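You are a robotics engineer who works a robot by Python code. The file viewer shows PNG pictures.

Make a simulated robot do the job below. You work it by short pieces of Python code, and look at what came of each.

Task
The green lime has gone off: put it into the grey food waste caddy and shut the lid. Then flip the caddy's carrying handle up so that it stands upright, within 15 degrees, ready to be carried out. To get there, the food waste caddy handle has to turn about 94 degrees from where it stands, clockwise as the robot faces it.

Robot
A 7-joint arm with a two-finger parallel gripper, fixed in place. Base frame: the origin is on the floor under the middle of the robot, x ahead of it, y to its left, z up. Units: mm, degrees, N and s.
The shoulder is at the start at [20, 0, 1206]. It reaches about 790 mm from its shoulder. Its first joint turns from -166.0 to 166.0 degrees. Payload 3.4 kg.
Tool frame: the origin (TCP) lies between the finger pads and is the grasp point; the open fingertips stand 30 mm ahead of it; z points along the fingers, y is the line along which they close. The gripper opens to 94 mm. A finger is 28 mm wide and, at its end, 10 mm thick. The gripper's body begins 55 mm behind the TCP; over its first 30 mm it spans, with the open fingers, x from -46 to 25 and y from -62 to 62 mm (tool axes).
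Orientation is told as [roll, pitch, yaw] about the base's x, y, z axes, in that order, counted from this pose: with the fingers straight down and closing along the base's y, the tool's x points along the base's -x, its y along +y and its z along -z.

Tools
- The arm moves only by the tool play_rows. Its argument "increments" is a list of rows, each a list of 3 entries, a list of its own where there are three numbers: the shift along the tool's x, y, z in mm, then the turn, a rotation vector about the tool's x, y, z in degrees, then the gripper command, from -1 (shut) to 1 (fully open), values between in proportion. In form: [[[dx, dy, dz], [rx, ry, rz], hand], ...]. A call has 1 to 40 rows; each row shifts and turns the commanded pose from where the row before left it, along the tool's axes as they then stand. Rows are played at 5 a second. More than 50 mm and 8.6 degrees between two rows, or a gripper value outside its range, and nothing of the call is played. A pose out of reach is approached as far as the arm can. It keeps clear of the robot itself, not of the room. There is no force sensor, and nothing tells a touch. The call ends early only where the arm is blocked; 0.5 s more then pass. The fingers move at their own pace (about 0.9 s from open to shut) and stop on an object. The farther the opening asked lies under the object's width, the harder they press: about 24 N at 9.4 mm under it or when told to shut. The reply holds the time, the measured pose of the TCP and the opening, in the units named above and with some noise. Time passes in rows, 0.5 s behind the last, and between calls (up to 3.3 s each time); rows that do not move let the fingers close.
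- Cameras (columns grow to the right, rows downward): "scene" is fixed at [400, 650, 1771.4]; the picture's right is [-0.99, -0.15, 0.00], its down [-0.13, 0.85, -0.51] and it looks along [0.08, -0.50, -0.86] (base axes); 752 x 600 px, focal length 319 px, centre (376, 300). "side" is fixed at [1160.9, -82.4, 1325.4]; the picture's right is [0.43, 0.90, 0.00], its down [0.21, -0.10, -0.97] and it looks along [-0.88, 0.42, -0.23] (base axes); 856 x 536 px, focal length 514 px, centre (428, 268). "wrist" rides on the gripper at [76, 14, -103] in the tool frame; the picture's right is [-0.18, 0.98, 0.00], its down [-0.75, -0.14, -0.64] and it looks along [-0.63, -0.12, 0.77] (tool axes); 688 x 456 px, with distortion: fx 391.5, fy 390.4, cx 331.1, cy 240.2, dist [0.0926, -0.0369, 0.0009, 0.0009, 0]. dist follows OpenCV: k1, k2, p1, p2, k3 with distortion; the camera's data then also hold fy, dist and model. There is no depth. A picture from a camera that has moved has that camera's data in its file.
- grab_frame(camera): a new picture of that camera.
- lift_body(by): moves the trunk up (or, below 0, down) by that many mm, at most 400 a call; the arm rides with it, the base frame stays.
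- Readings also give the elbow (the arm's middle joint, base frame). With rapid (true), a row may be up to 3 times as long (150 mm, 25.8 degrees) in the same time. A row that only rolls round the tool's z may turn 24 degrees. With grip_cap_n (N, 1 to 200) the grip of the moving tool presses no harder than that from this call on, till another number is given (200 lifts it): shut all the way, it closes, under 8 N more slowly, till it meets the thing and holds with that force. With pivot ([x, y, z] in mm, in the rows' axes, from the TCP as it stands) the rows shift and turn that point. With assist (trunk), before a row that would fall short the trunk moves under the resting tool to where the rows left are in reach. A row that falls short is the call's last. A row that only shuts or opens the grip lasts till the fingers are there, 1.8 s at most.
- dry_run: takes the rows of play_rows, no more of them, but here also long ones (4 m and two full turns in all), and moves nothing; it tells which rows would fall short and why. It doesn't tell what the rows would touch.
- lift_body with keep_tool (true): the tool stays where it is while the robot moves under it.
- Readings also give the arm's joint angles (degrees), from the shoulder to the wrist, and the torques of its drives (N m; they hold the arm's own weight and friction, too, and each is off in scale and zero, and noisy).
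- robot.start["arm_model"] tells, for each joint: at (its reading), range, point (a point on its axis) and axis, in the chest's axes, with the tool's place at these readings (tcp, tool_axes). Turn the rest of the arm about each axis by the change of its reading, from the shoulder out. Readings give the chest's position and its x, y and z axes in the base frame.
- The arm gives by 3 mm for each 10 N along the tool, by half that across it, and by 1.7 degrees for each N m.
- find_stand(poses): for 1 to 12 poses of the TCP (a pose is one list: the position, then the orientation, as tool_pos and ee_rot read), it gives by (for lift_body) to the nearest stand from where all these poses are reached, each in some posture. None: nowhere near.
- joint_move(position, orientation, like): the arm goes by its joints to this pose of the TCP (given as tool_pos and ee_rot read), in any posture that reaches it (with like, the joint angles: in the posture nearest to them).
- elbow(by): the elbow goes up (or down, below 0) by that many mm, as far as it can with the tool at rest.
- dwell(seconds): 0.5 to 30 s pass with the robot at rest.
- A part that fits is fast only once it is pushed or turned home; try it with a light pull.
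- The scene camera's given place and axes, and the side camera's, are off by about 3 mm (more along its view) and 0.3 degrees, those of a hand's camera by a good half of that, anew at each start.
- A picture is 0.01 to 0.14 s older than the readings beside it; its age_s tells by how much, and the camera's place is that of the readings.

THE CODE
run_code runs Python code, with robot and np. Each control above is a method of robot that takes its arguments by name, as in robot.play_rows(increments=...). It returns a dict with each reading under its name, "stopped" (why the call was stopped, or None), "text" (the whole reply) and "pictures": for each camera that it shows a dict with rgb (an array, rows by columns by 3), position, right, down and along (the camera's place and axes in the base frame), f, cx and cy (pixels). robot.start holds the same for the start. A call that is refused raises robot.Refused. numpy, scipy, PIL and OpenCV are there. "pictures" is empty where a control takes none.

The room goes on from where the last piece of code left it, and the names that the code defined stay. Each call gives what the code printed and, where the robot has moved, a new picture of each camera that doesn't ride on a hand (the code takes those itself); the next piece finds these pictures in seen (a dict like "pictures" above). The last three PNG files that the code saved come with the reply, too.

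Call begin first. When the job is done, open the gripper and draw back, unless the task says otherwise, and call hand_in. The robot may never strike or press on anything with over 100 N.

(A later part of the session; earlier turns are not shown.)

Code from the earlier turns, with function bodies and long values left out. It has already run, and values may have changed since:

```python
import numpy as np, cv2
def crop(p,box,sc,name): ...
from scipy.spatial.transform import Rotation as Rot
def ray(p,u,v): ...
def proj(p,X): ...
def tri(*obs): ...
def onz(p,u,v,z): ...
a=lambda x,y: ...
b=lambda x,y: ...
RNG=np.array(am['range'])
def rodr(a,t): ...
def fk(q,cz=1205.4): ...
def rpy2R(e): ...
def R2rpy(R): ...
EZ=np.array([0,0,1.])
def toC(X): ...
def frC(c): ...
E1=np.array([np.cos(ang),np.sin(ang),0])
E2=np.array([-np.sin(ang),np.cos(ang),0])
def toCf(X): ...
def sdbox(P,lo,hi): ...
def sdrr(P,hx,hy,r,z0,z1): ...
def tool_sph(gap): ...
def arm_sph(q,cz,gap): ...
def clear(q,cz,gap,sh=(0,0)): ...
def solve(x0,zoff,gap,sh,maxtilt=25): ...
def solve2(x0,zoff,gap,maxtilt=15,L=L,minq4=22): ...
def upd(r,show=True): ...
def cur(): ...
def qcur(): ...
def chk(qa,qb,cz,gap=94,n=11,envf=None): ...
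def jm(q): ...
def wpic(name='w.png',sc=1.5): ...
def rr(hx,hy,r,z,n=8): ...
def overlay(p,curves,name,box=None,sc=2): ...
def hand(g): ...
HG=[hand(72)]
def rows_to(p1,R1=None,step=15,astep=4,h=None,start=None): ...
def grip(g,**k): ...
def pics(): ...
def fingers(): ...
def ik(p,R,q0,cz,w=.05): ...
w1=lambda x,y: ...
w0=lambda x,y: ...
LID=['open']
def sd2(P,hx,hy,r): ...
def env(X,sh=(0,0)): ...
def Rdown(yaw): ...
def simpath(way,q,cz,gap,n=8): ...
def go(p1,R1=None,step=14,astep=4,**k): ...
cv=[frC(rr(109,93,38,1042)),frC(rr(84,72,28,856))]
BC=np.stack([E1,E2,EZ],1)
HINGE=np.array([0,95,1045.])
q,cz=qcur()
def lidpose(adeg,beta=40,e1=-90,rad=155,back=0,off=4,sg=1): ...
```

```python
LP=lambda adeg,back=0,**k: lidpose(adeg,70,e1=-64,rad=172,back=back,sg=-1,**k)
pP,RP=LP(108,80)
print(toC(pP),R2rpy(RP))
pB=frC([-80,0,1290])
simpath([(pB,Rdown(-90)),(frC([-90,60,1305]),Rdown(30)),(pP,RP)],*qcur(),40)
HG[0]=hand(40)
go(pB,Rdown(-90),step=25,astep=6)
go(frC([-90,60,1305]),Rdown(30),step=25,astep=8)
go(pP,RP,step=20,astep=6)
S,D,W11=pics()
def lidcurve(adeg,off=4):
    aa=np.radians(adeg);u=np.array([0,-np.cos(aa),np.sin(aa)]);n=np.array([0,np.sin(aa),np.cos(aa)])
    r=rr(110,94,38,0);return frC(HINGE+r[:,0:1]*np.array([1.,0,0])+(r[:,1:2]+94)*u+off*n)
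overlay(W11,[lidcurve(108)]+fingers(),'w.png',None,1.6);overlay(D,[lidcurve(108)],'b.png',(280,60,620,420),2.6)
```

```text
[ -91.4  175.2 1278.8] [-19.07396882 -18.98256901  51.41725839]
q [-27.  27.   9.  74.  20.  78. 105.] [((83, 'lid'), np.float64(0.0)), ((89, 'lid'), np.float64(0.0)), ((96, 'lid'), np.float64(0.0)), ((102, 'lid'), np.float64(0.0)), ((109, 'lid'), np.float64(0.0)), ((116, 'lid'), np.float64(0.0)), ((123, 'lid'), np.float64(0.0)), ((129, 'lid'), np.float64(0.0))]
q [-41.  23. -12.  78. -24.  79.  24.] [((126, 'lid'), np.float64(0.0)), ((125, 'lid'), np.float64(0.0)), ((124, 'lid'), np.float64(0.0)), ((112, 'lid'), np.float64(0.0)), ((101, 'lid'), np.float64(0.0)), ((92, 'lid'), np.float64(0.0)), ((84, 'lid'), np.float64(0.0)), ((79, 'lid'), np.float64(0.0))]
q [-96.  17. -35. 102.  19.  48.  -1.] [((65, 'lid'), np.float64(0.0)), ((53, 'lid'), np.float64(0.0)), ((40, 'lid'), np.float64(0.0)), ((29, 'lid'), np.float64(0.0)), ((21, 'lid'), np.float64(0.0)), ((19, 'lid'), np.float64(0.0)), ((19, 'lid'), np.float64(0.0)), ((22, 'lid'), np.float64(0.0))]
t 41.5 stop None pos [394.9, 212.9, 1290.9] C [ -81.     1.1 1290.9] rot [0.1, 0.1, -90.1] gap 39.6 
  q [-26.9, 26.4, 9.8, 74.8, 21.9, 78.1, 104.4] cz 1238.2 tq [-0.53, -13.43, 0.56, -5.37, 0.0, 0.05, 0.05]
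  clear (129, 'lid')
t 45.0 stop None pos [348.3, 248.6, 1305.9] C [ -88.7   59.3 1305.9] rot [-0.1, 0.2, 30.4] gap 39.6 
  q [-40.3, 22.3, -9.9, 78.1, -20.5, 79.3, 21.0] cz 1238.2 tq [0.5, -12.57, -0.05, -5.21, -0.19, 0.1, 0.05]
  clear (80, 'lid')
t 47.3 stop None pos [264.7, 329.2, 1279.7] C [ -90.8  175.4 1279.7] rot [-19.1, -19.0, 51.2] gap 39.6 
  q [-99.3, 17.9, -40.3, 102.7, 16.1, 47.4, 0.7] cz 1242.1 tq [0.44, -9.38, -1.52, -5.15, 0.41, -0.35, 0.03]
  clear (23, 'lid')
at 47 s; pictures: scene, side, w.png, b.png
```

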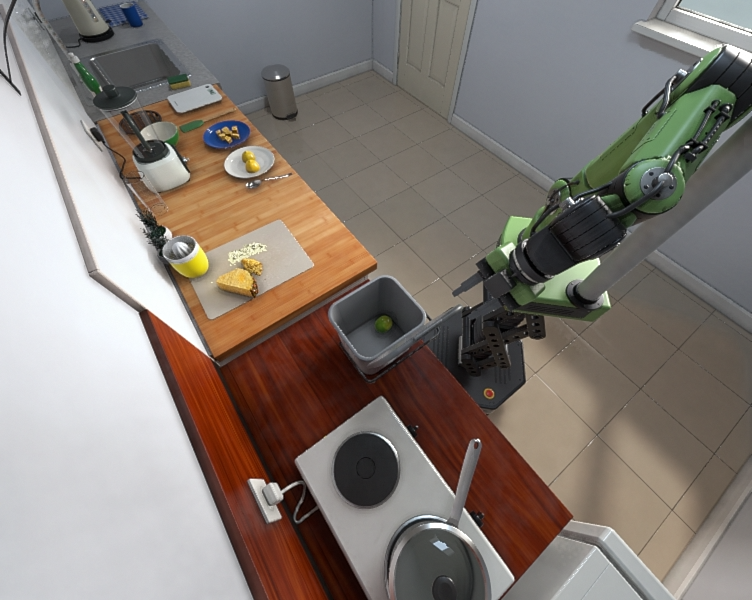

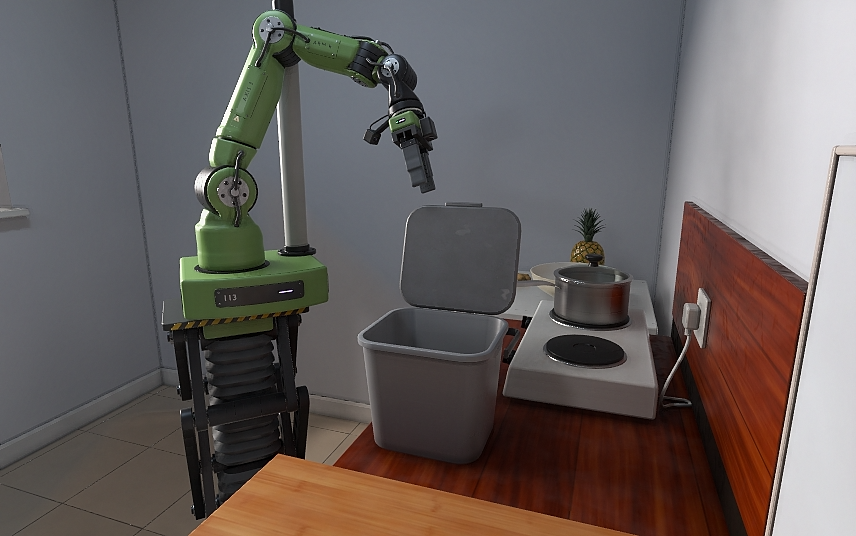

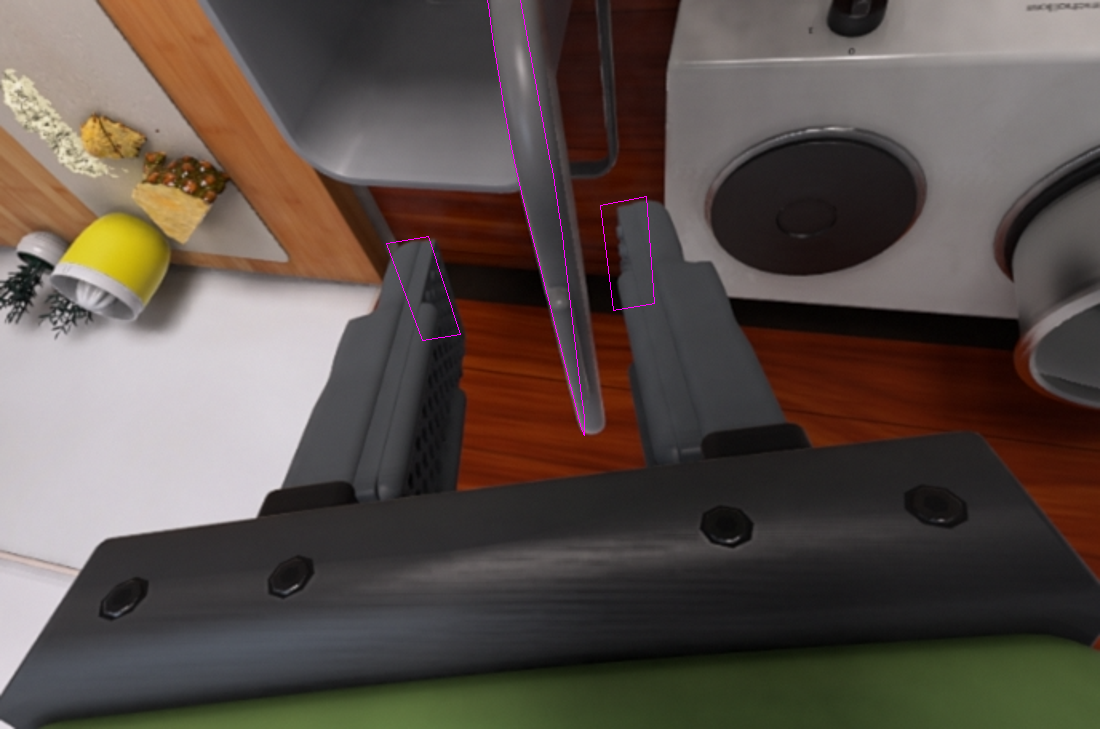

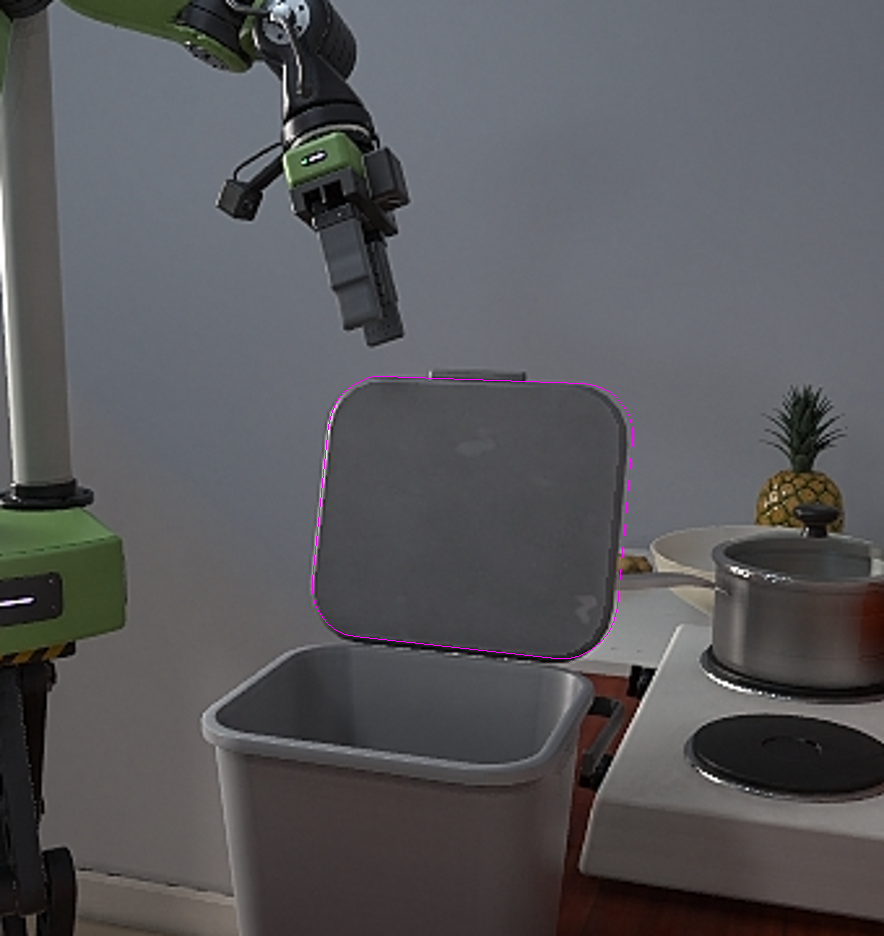

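```python
go(*LP(108,0),step=12)
grip(26)
S,D,W12=pics()
crop(W12,(0,0,688,456),1.4,'w.png');crop(D,(280,60,620,420),2.6,'b.png')
def rows_path(poses,start=None,h=None):
    p0,R0=start or cur();rows=[]
    for p1,R1 in poses:
        rows.append([(R0.T@(p1-p0)).tolist(),Rot.from_matrix(R0.T@R1).as_rotvec(degrees=True).tolist(),HG[0] if h is None else h]);p0,R0=p1,R1
    return rows
print(robot.dry_run(increments=rows_path([LP(a_) for a_ in np.linspace(108,12,33)[1:]]))['text'])
```

```text
t 49.3 stop None pos [301.5, 332.4, 1207.5] C [ -62.5  151.6 1207.5] rot [-19.0, -19.0, 51.2] gap 39.6 
  q [-88.5, 26.3, -37.0, 107.3, 6.4, 34.0, 4.6] cz 1242.1 tq [-0.41, -12.22, -2.42, -4.3, 0.62, -0.35, 0.01]
  clear (4, 'lid')
t 50.4 stop None pos [301.4, 332.6, 1207.8] C [ -62.5  151.8 1207.8] rot [-19.2, -18.9, 51.1] gap 26.3 
  q [-88.5, 26.4, -36.9, 107.1, 6.4, 34.3, 4.5] cz 1242.1 tq [0.27, -11.13, -1.79, -4.47, 0.54, -0.43, 0.03]
every row is in reach
at 50 s; pictures: scene, side, w.png, b.png
```

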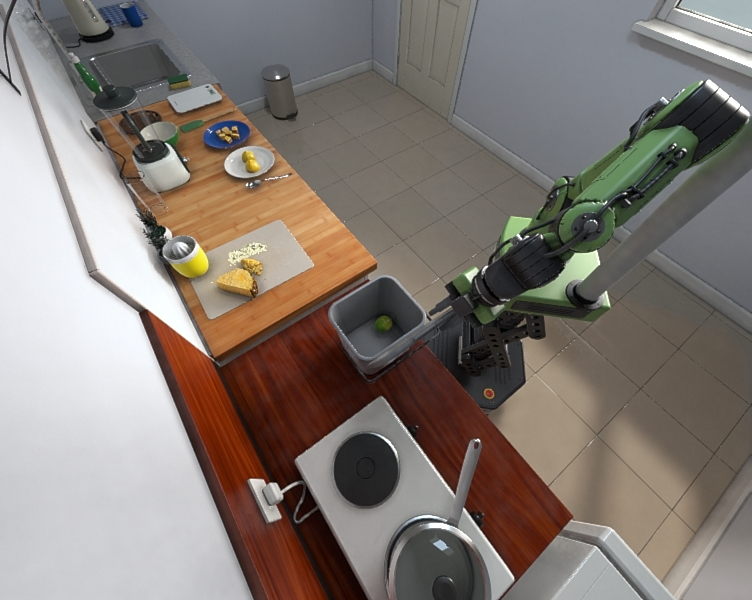

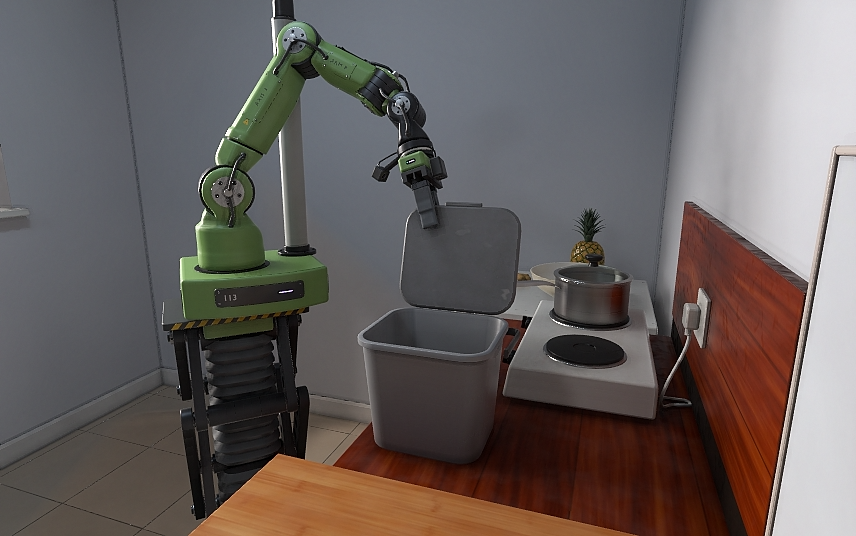

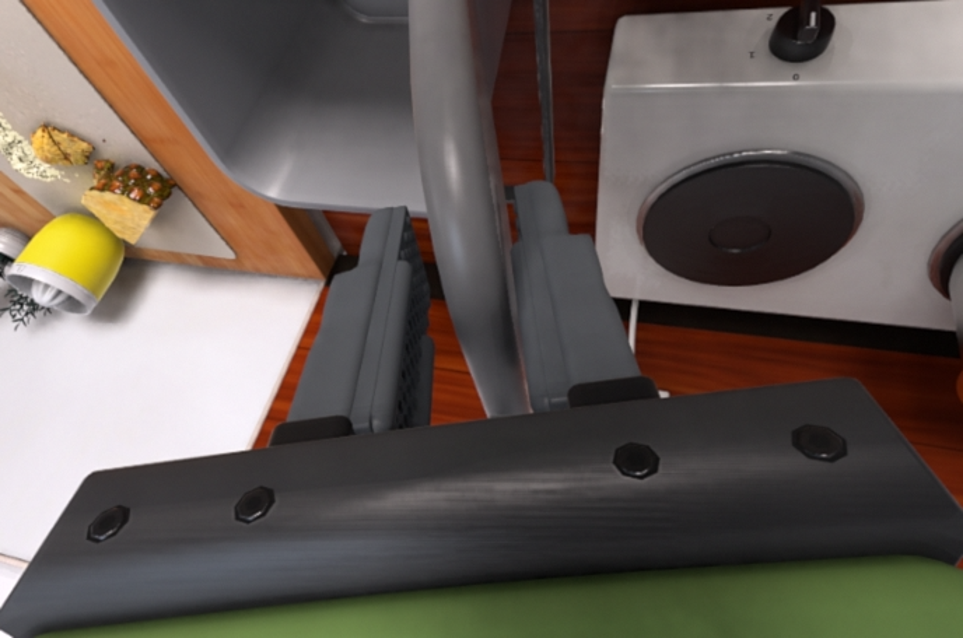

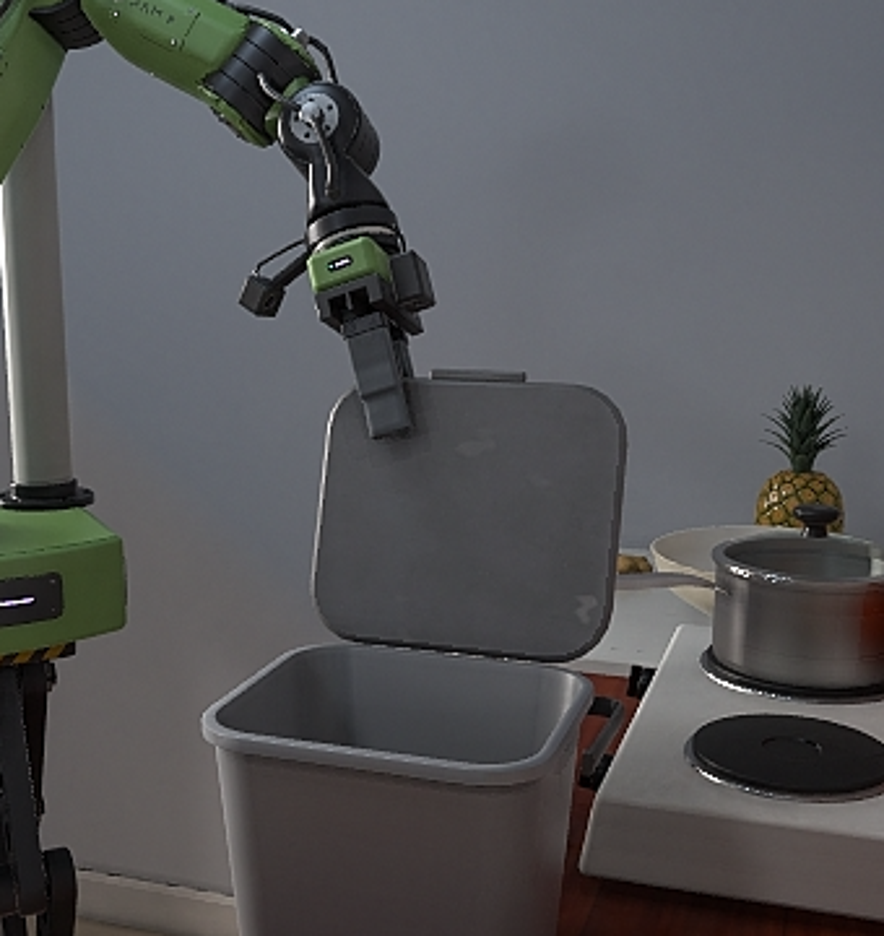

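```python
upd(robot.play_rows(increments=rows_path([LP(a_) for a_ in np.linspace(108,60,21)[1:]])))
S,D,W13=pics()
crop(W13,(0,0,688,456),1.4,'w.png');overlay(D,[lidcurve(60),cv[0]],'b.png',(280,120,620,480),2.6)
```

```text
t 54.9 stop None pos [399.3, 234.2, 1194.8] C [ -62.8   13.  1194.8] rot [31.9, -17.4, 35.0] gap 26.3 
  q [-22.2, 36.8, -24.6, 93.9, -66.1, 33.0, 9.5] cz 1241.7 tq [-0.58, -15.56, -0.79, -3.38, -1.04, -0.49, -0.03]
at 55 s; pictures: scene, side, w.png, b.png
```

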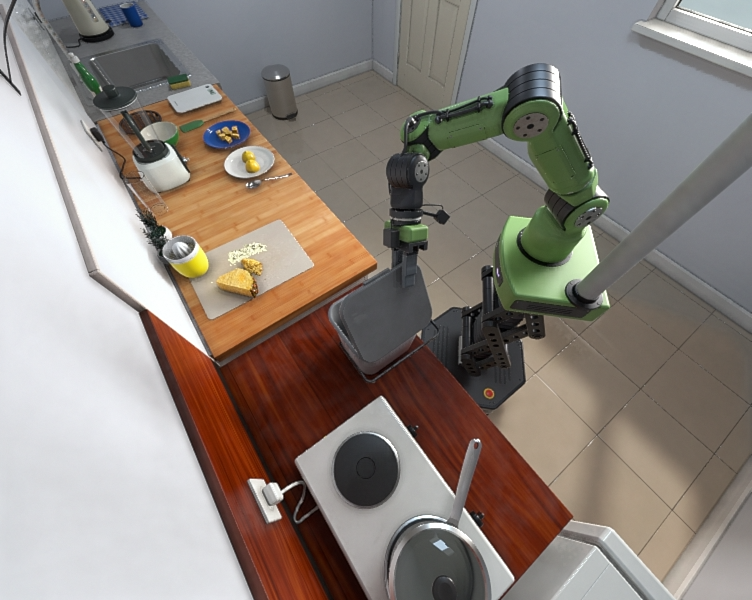

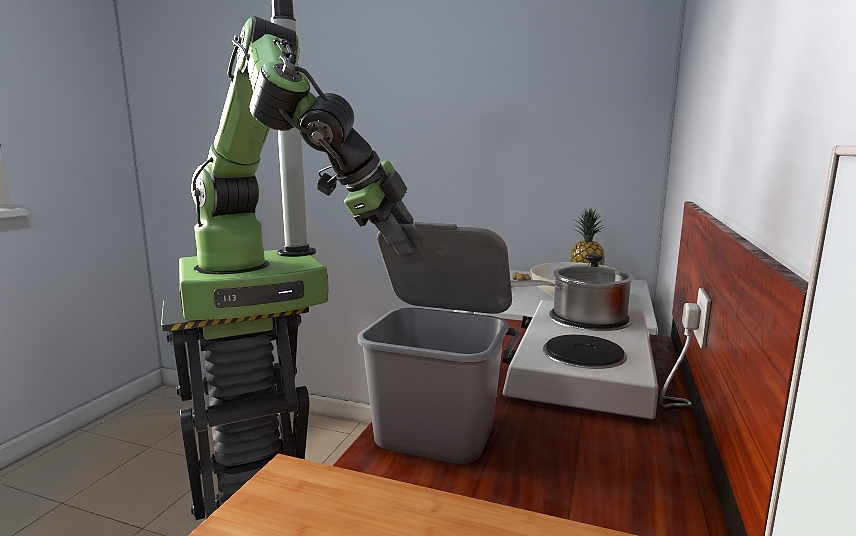

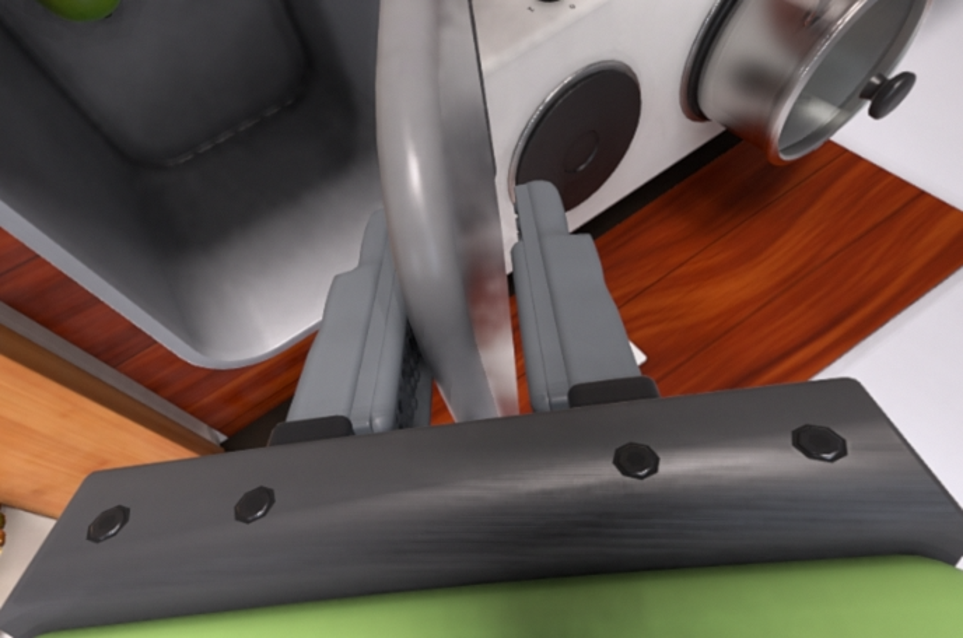

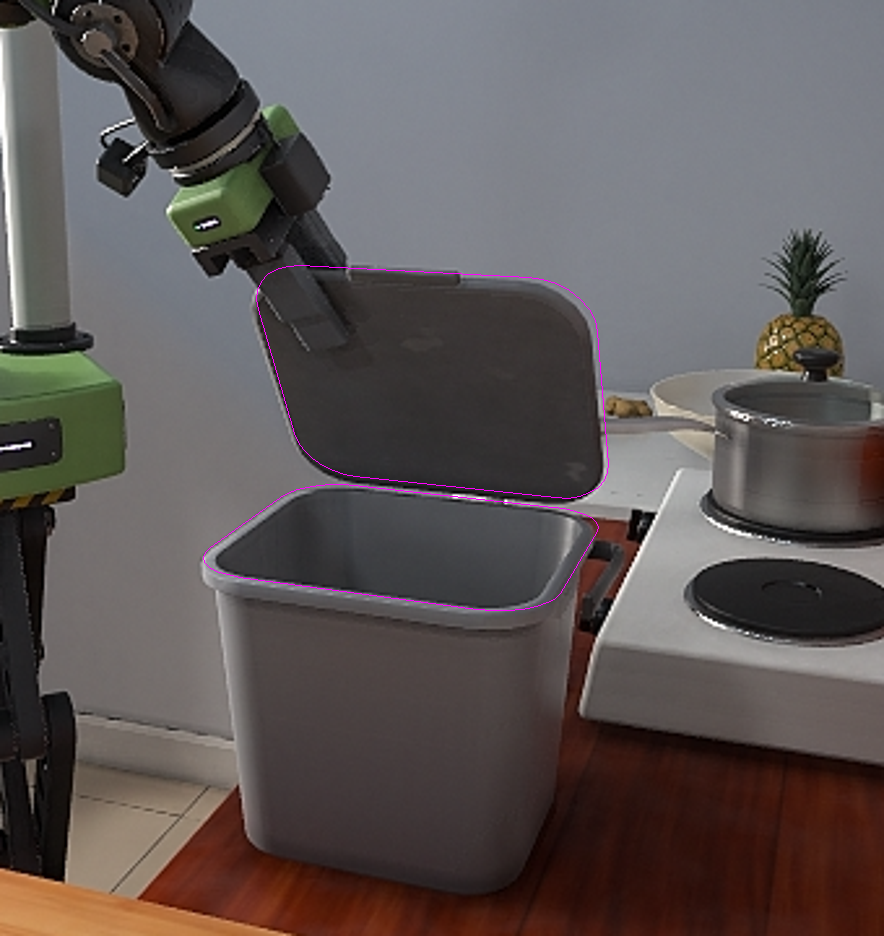

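```python
LID[0]='none'
upd(robot.play_rows(increments=rows_path([LP(a_) for a_ in np.linspace(60,30,13)[1:]])))
q,cz=qcur();print({k:round(v.min()) for k,v in clear(q,cz,26)[0].items()})
ps=[LP(a_,back=b_) for a_,b_ in zip(np.linspace(30,12,10)[1:],np.linspace(0,12,10)[1:])]
print(robot.dry_run(increments=rows_path(ps))['text'])
qq,e=ik(*ps[-1],q,cz);print(qq.round(),e,{k:round(v.min()) for k,v in clear(qq,cz,26)[0].items()})
if e<1:
    upd(robot.play_rows(increments=rows_path(ps)))
S,D,W14=pics()
crop(W14,(0,0,688,456),1.4,'w.png');crop(D,(280,200,620,480),3,'b.png')
```

```text
t 58.2 stop None pos [444.2, 185.2, 1136.2] C [ -65.7  -53.4 1136.2] rot [61.7, -9.7, 27.2] gap 26.3 
  q [13.8, 69.7, 19.1, 65.1, -74.5, 52.1, 24.7] cz 1240.6 tq [-0.27, -18.85, 3.45, -2.66, -1.47, -0.62, 0.03]
{'body': 68, 'rim': 67, 'wood': 227, 'counter': 247, 'hob': 276, 'pan': 394, 'handle': 144}
every row is in reach
[ 23.  98.  60.  47. -49.  85.  18.] 0.19579820161331804 {'body': 20, 'rim': 16, 'wood': 148, 'counter': 193, 'hob': 269, 'pan': 421, 'handle': 81}
t 60.5 stop None pos [463.6, 162.2, 1087.4] C [ -68.3  -83.4 1087.4] rot [78.6, -4.4, 25.6] gap 26.3 
  q [21.7, 99.7, 61.0, 43.9, -55.5, 86.2, 23.9] cz 1243.1 tq [-0.27, -18.59, 5.69, -0.75, -1.1, -0.58, -0.04]
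at 60 s; pictures: scene, side, w.png, b.png
```

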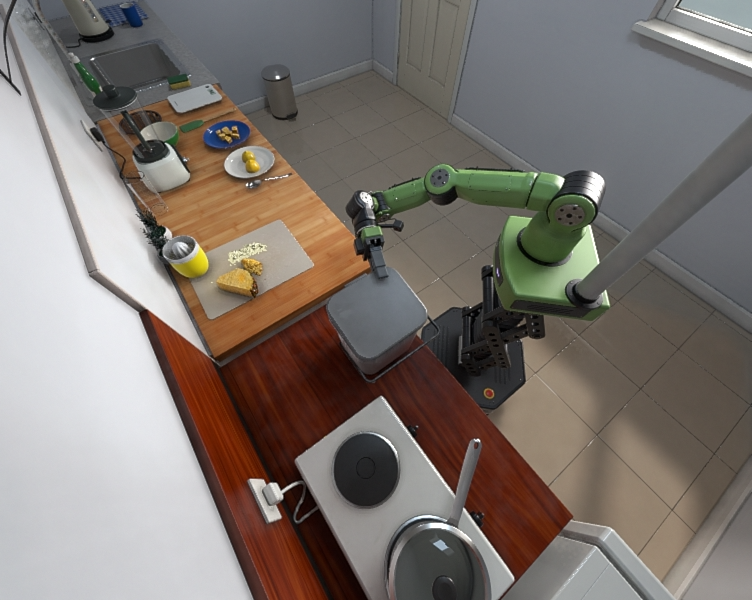

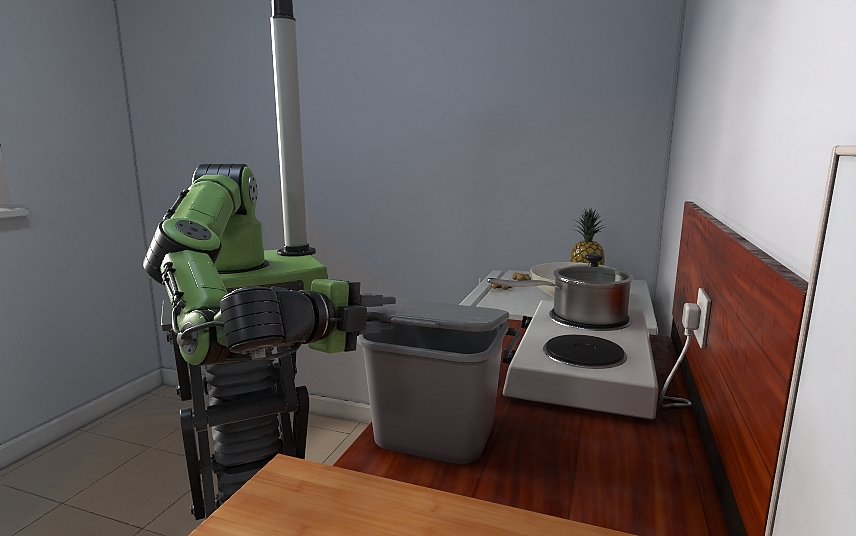

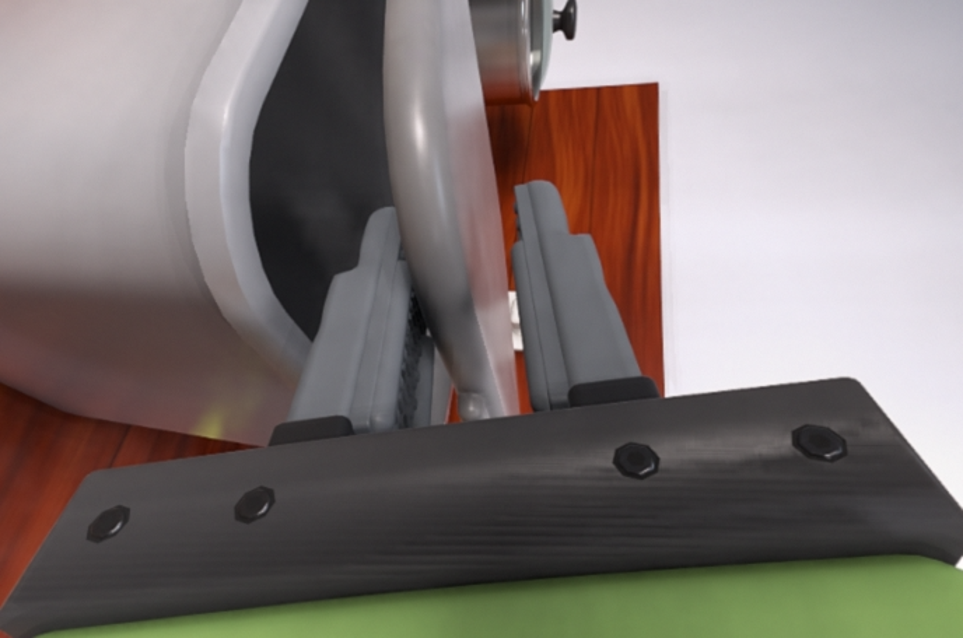

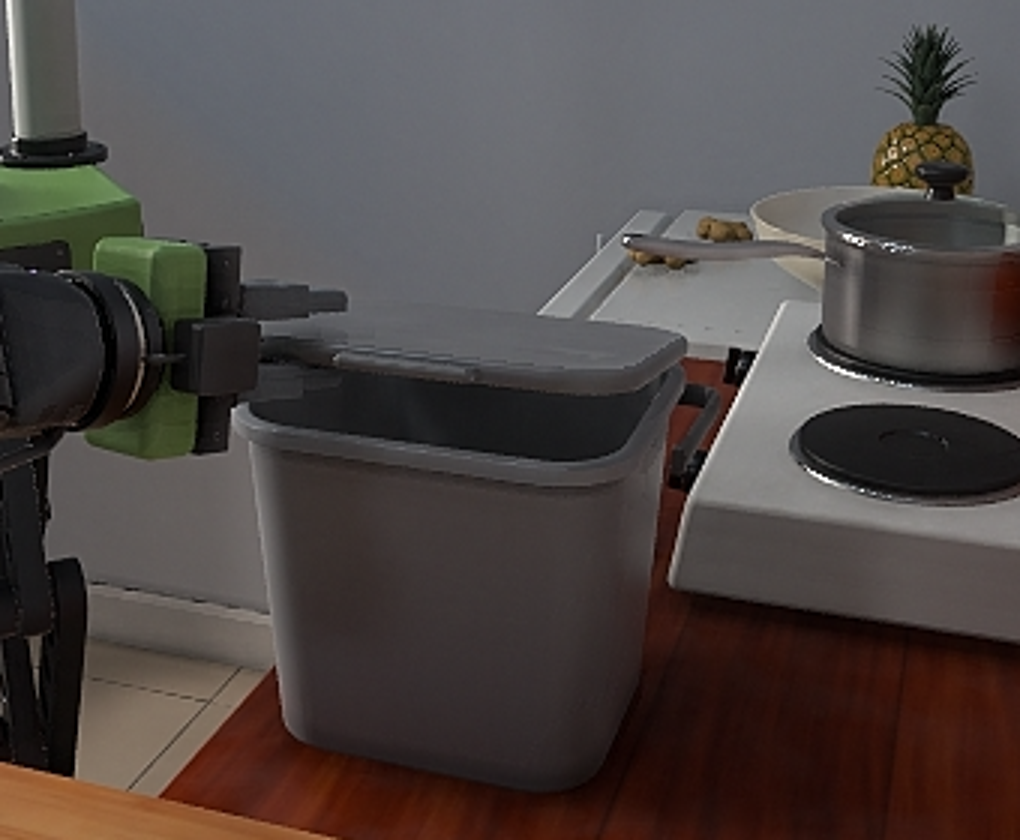

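```python
upd(robot.lift_body(by=-90,keep_tool=True))
ps=[LP(a_,back=b_) for a_,b_ in [(11,15),(10,19),(9,23),(8.5,28),(8,33),(8,38),(8,43),(8,49),(8,56),(8,64)]]
print(robot.dry_run(increments=rows_path(ps))['text'])
q,cz=qcur();qq=q
for pp in ps:
    qq,e=ik(*pp,qq,cz);print(round(e,1),min((round(v.min()),k) for k,v in clear(qq,cz,26)[0].items()),end=';')
upd(robot.play_rows(increments=rows_path(ps)))
robot.dwell(seconds=.6)
S,D,W15=pics()
crop(W15,(0,0,688,456),1.4,'w.png');crop(D,(280,200,620,480),3,'b.png')
```

```text
t 62.5 stop None pos [463.2, 162.2, 1087.4] C [ -68.5  -83.1 1087.4] rot [78.5, -4.3, 25.7] gap 26.3 
  q [24.4, 89.6, 64.5, 52.1, -57.0, 83.0, 33.5] cz 1152.9 tq [-0.36, -18.34, 6.27, -1.0, -1.01, -0.71, -0.07]
every row is in reach
0.0 (15, 'rim');0.0 (13, 'rim');0.0 (10, 'rim');0.0 (8, 'rim');0.0 (7, 'rim');0.0 (7, 'rim');0.0 (8, 'rim');0.0 (10, 'rim');0.0 (14, 'rim');0.0 (20, 'rim');t 65.0 stop None pos [487.8, 113.4, 1078.6] C [ -85.7 -135.  1078.6] rot [82.5, -2.7, 25.0] gap 26.3 
  q [24.3, 97.2, 81.5, 38.3, -40.0, 101.2, 25.5] cz 1153.0 tq [-0.24, -19.92, 4.73, 0.69, -0.92, -0.65, 0.04]
at 66 s; pictures: scene, side, w.png, b.png
```

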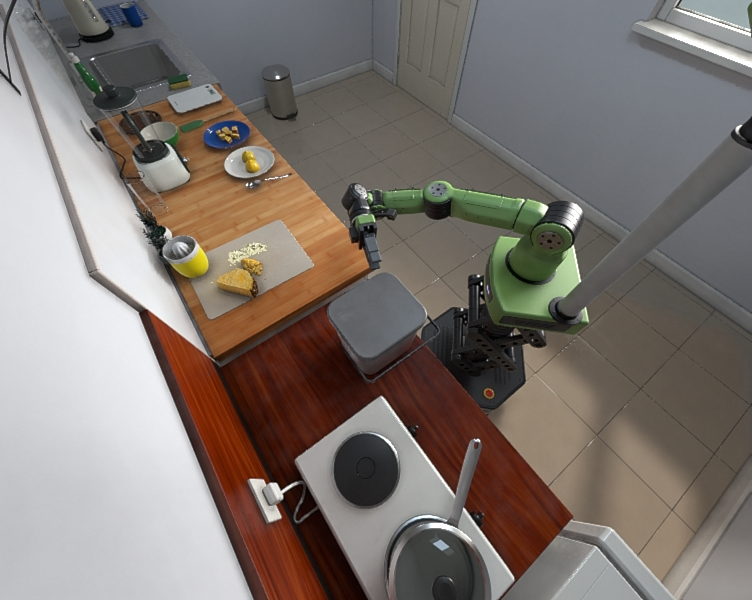

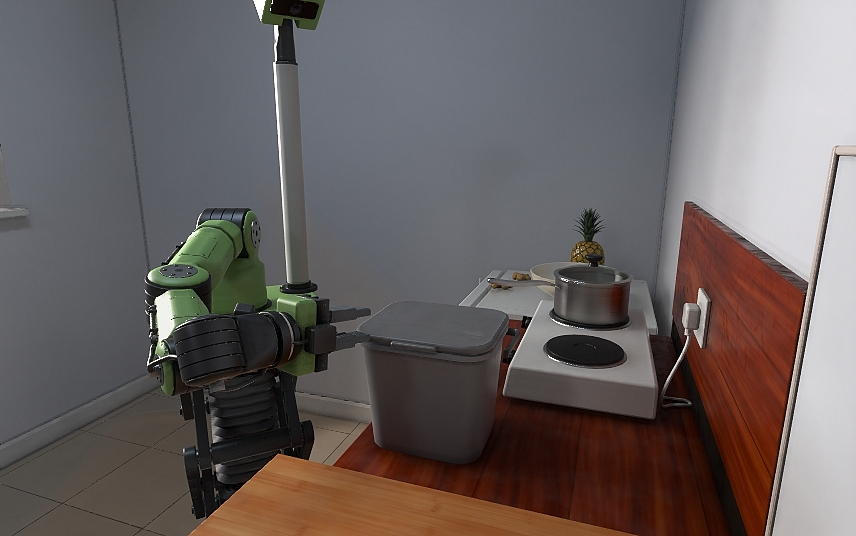

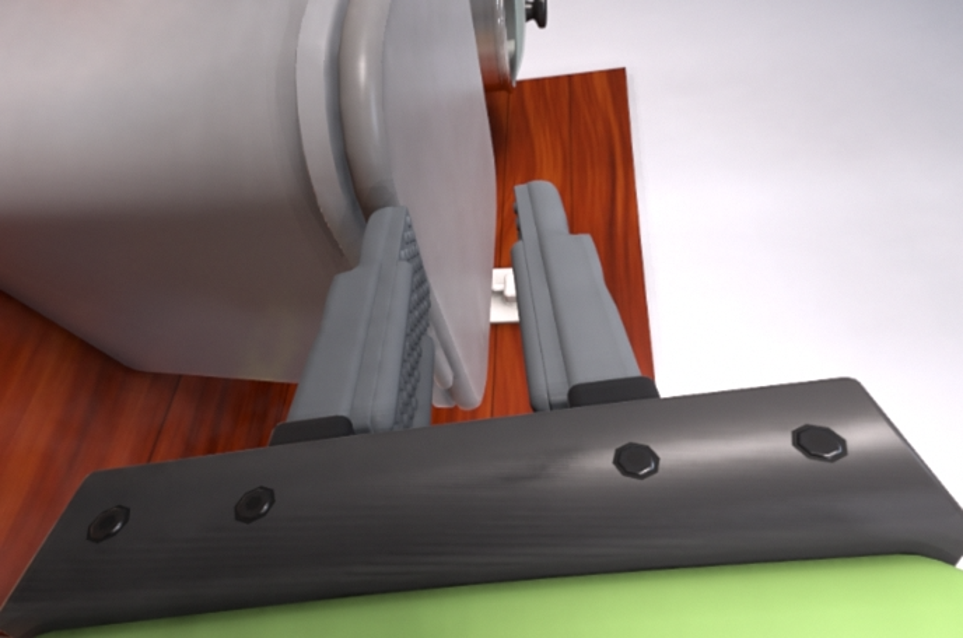

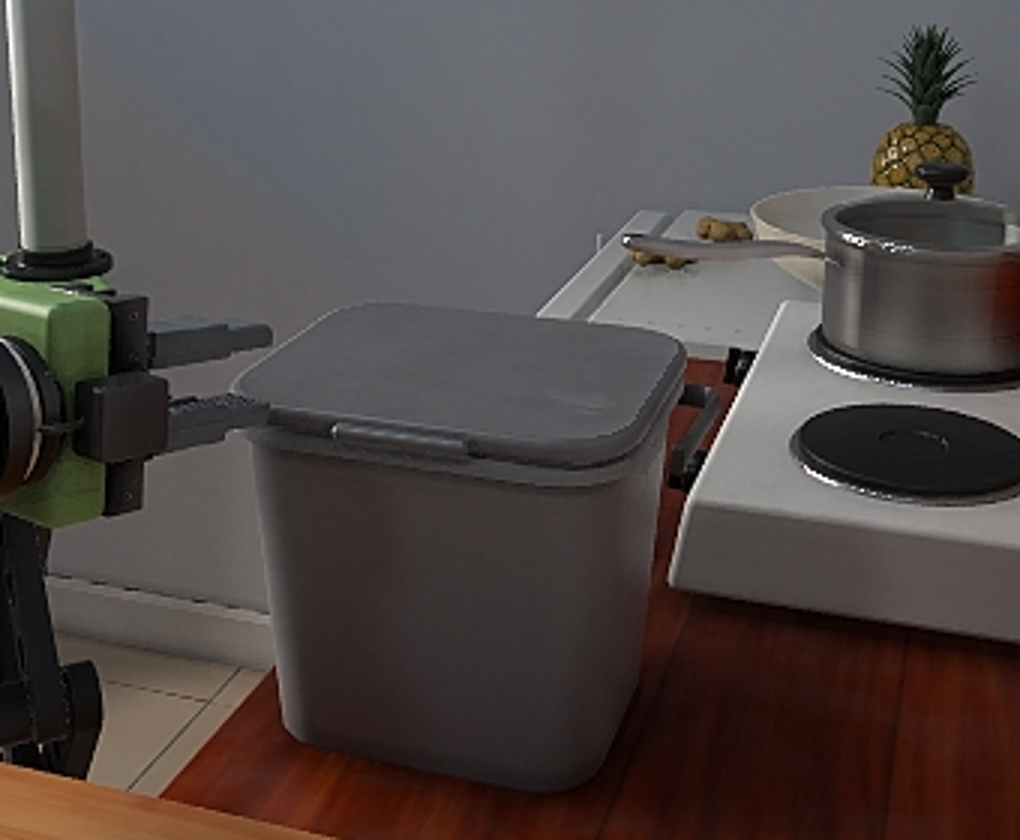

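```python
LID[0]='shut'
upd(robot.lift_body(by=60))
_,R45=LP(45);_,R90=LP(90)
way=[(frC([-80,-60,1170]),R45),(frC([-110,70,1180]),R90)]
simpath(way,*qcur(),26)
for p1,R1 in way: go(p1,R1,step=18,astep=5)
robot.dwell(seconds=.5)
S,D,W16=pics()
crop(W16,(0,0,688,456),1.6,'w.png');crop(D,(340,280,560,480),4.5,'b.png')
```

```text
t 66.9 stop None pos [487.5, 112.8, 1141.2] C [ -86.3 -135.2 1141.2] rot [82.5, -2.7, 24.9] gap 26.3 
  q [24.1, 97.5, 82.1, 37.7, -41.1, 101.8, 26.7] cz 1211.2 tq [-0.42, -19.76, 4.92, 0.25, -0.8, -0.54, -0.01]
q [ 12.  51.  14.  75. -66.  53.  18.] [((61, 'lid'), np.float64(0.0)), ((63, 'lid'), np.float64(0.0)), ((65, 'lid'), np.float64(0.0)), ((67, 'lid'), np.float64(0.1)), ((69, 'lid'), np.float64(0.1)), ((72, 'lid'), np.float64(0.1)), ((75, 'lid'), np.float64(0.0)), ((77, 'lid'), np.float64(0.0))]
q [-35.  13.   2. 119.  -3.  28.  -7.] [((78, 'lid'), np.float64(0.0)), ((79, 'lid'), np.float64(0.0)), ((81, 'lid'), np.float64(0.0)), ((83, 'lid'), np.float64(0.0)), ((85, 'lid'), np.float64(0.0)), ((87, 'lid'), np.float64(0.0)), ((90, 'lid'), np.float64(0.0)), ((92, 'lid'), np.float64(0.0))]
t 69.0 stop None pos [438.6, 170.5, 1170.3] C [ -80.1  -59.8 1170.3] rot [47.1, -14.3, 30.5] gap 26.3 
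  q [12.4, 50.6, 14.4, 77.0, -65.7, 51.9, 16.0] cz 1214.3 tq [0.22, -16.43, 2.77, -3.62, -1.25, -0.43, 0.03]
  clear (80, 'lid')
t 71.6 stop None pos [325.7, 241.1, 1180.2] C [-110.    69.9 1180.2] rot [0.0, -19.7, 45.2] gap 26.3 
  q [-37.2, 12.7, -1.4, 119.5, -3.8, 28.1, -7.0] cz 1214.3 tq [0.1, -9.68, 0.14, -4.82, -0.3, -0.26, 0.0]
  clear (95, 'lid')
at 72 s; pictures: scene, side, w.png, b.png
```

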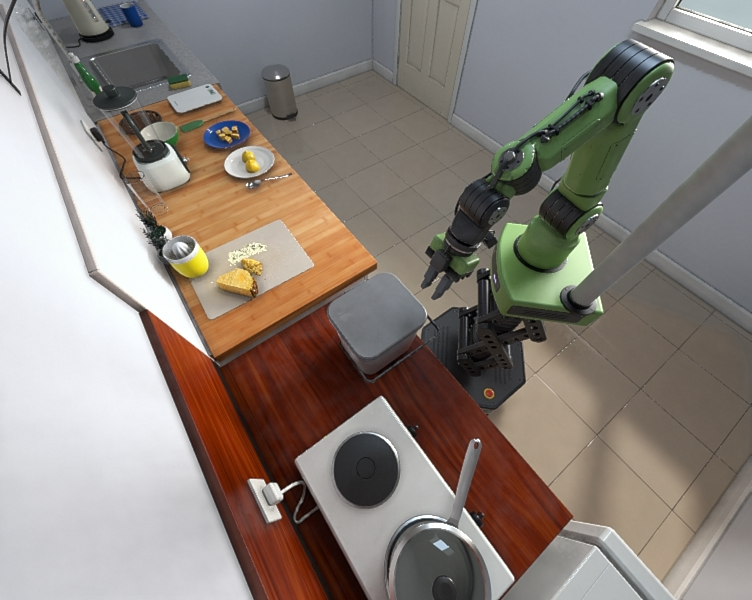

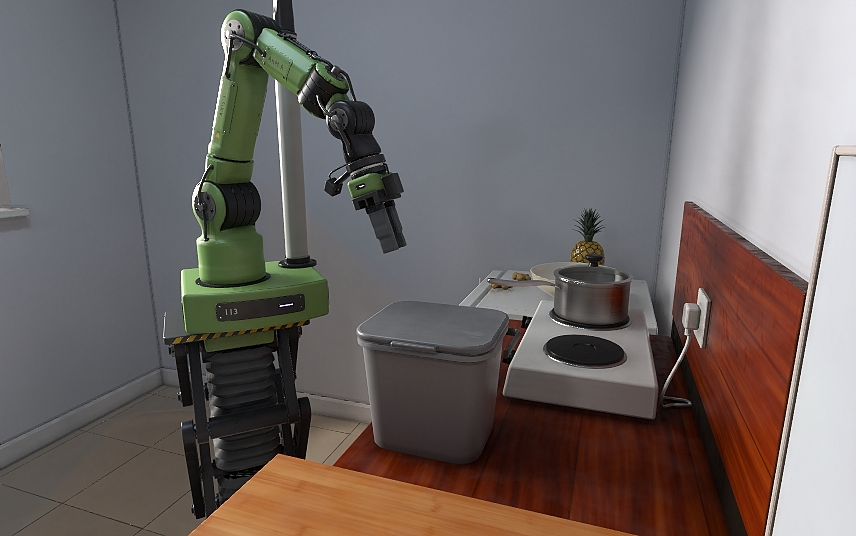

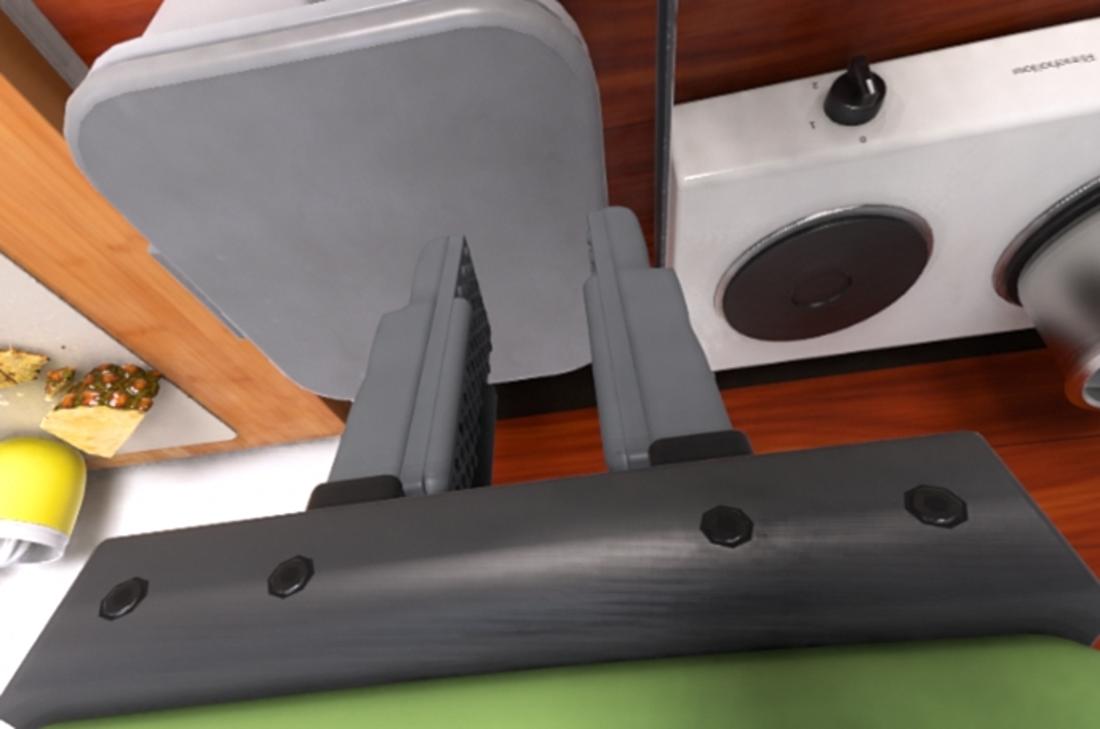

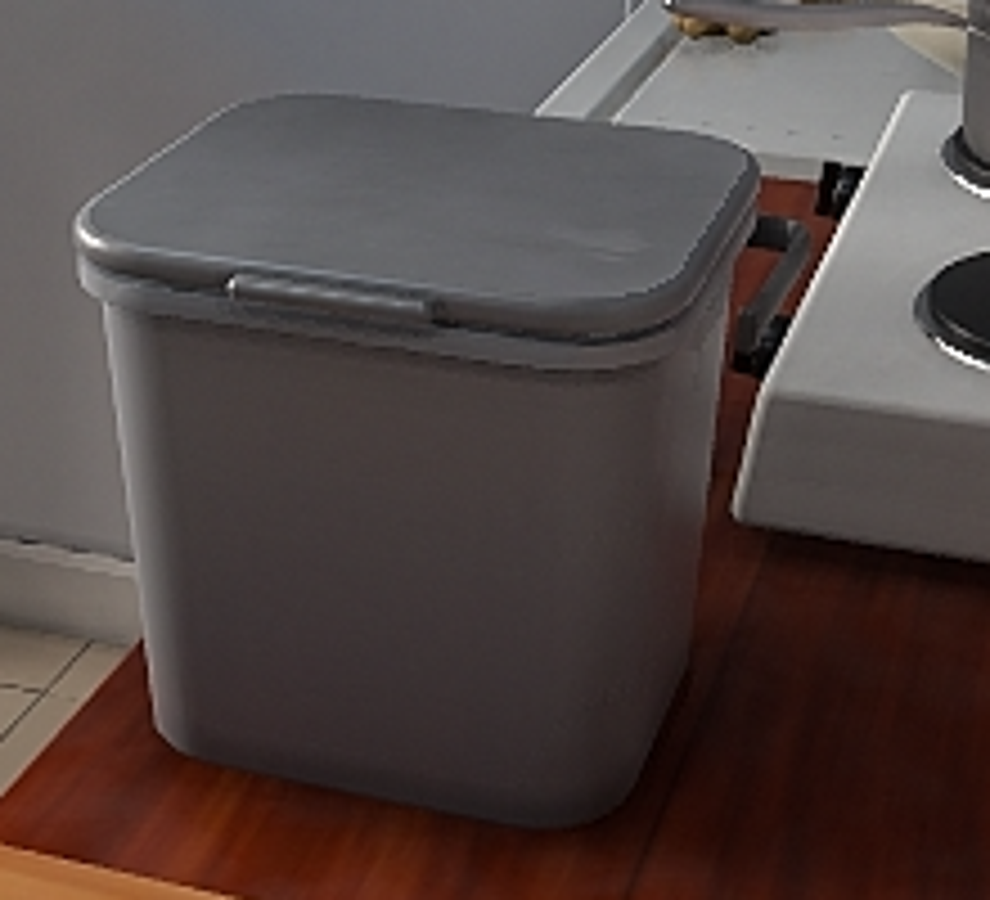

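```python
HG[0]=hand(60)
go(frC([-195,45,1100]),rpy2R([0,-8,45]),step=15,astep=4)
robot.dwell(seconds=.6)
S,D,W17=pics()
PIV=np.array([0,0,1013.]);HR=127
def hcurve(h,piv=None,r=None):
    piv=PIV if piv is None else piv;r=r or HR
    u=np.array([0,np.cos(np.radians(h)),np.sin(np.radians(h))]);ex=np.array([1.,0,0])
    pts=[piv-116*ex+t*u for t in np.linspace(0,r,8)]+[piv+e*ex+r*u for e in np.linspace(-116,116,12)]+[piv+116*ex+t*u for t in np.linspace(r,0,8)]
    return frC(np.array(pts))
overlay(W17,[hcurve(-4)],'w.png',(60,0,600,320),2.2)
```

```text
t 74.2 stop None pos [282.6, 164.6, 1099.3] C [-194.6   46.3 1099.3] rot [-0.2, -7.9, 45.0] gap 60.1 
  q [-33.3, 16.8, -3.9, 134.3, -3.3, 21.0, -13.9] cz 1214.0 tq [-0.26, -10.13, -0.11, -3.35, -0.06, -0.08, 0.04]
  clear (71, 'lid')
at 75 s; pictures: scene, side, w.png
```

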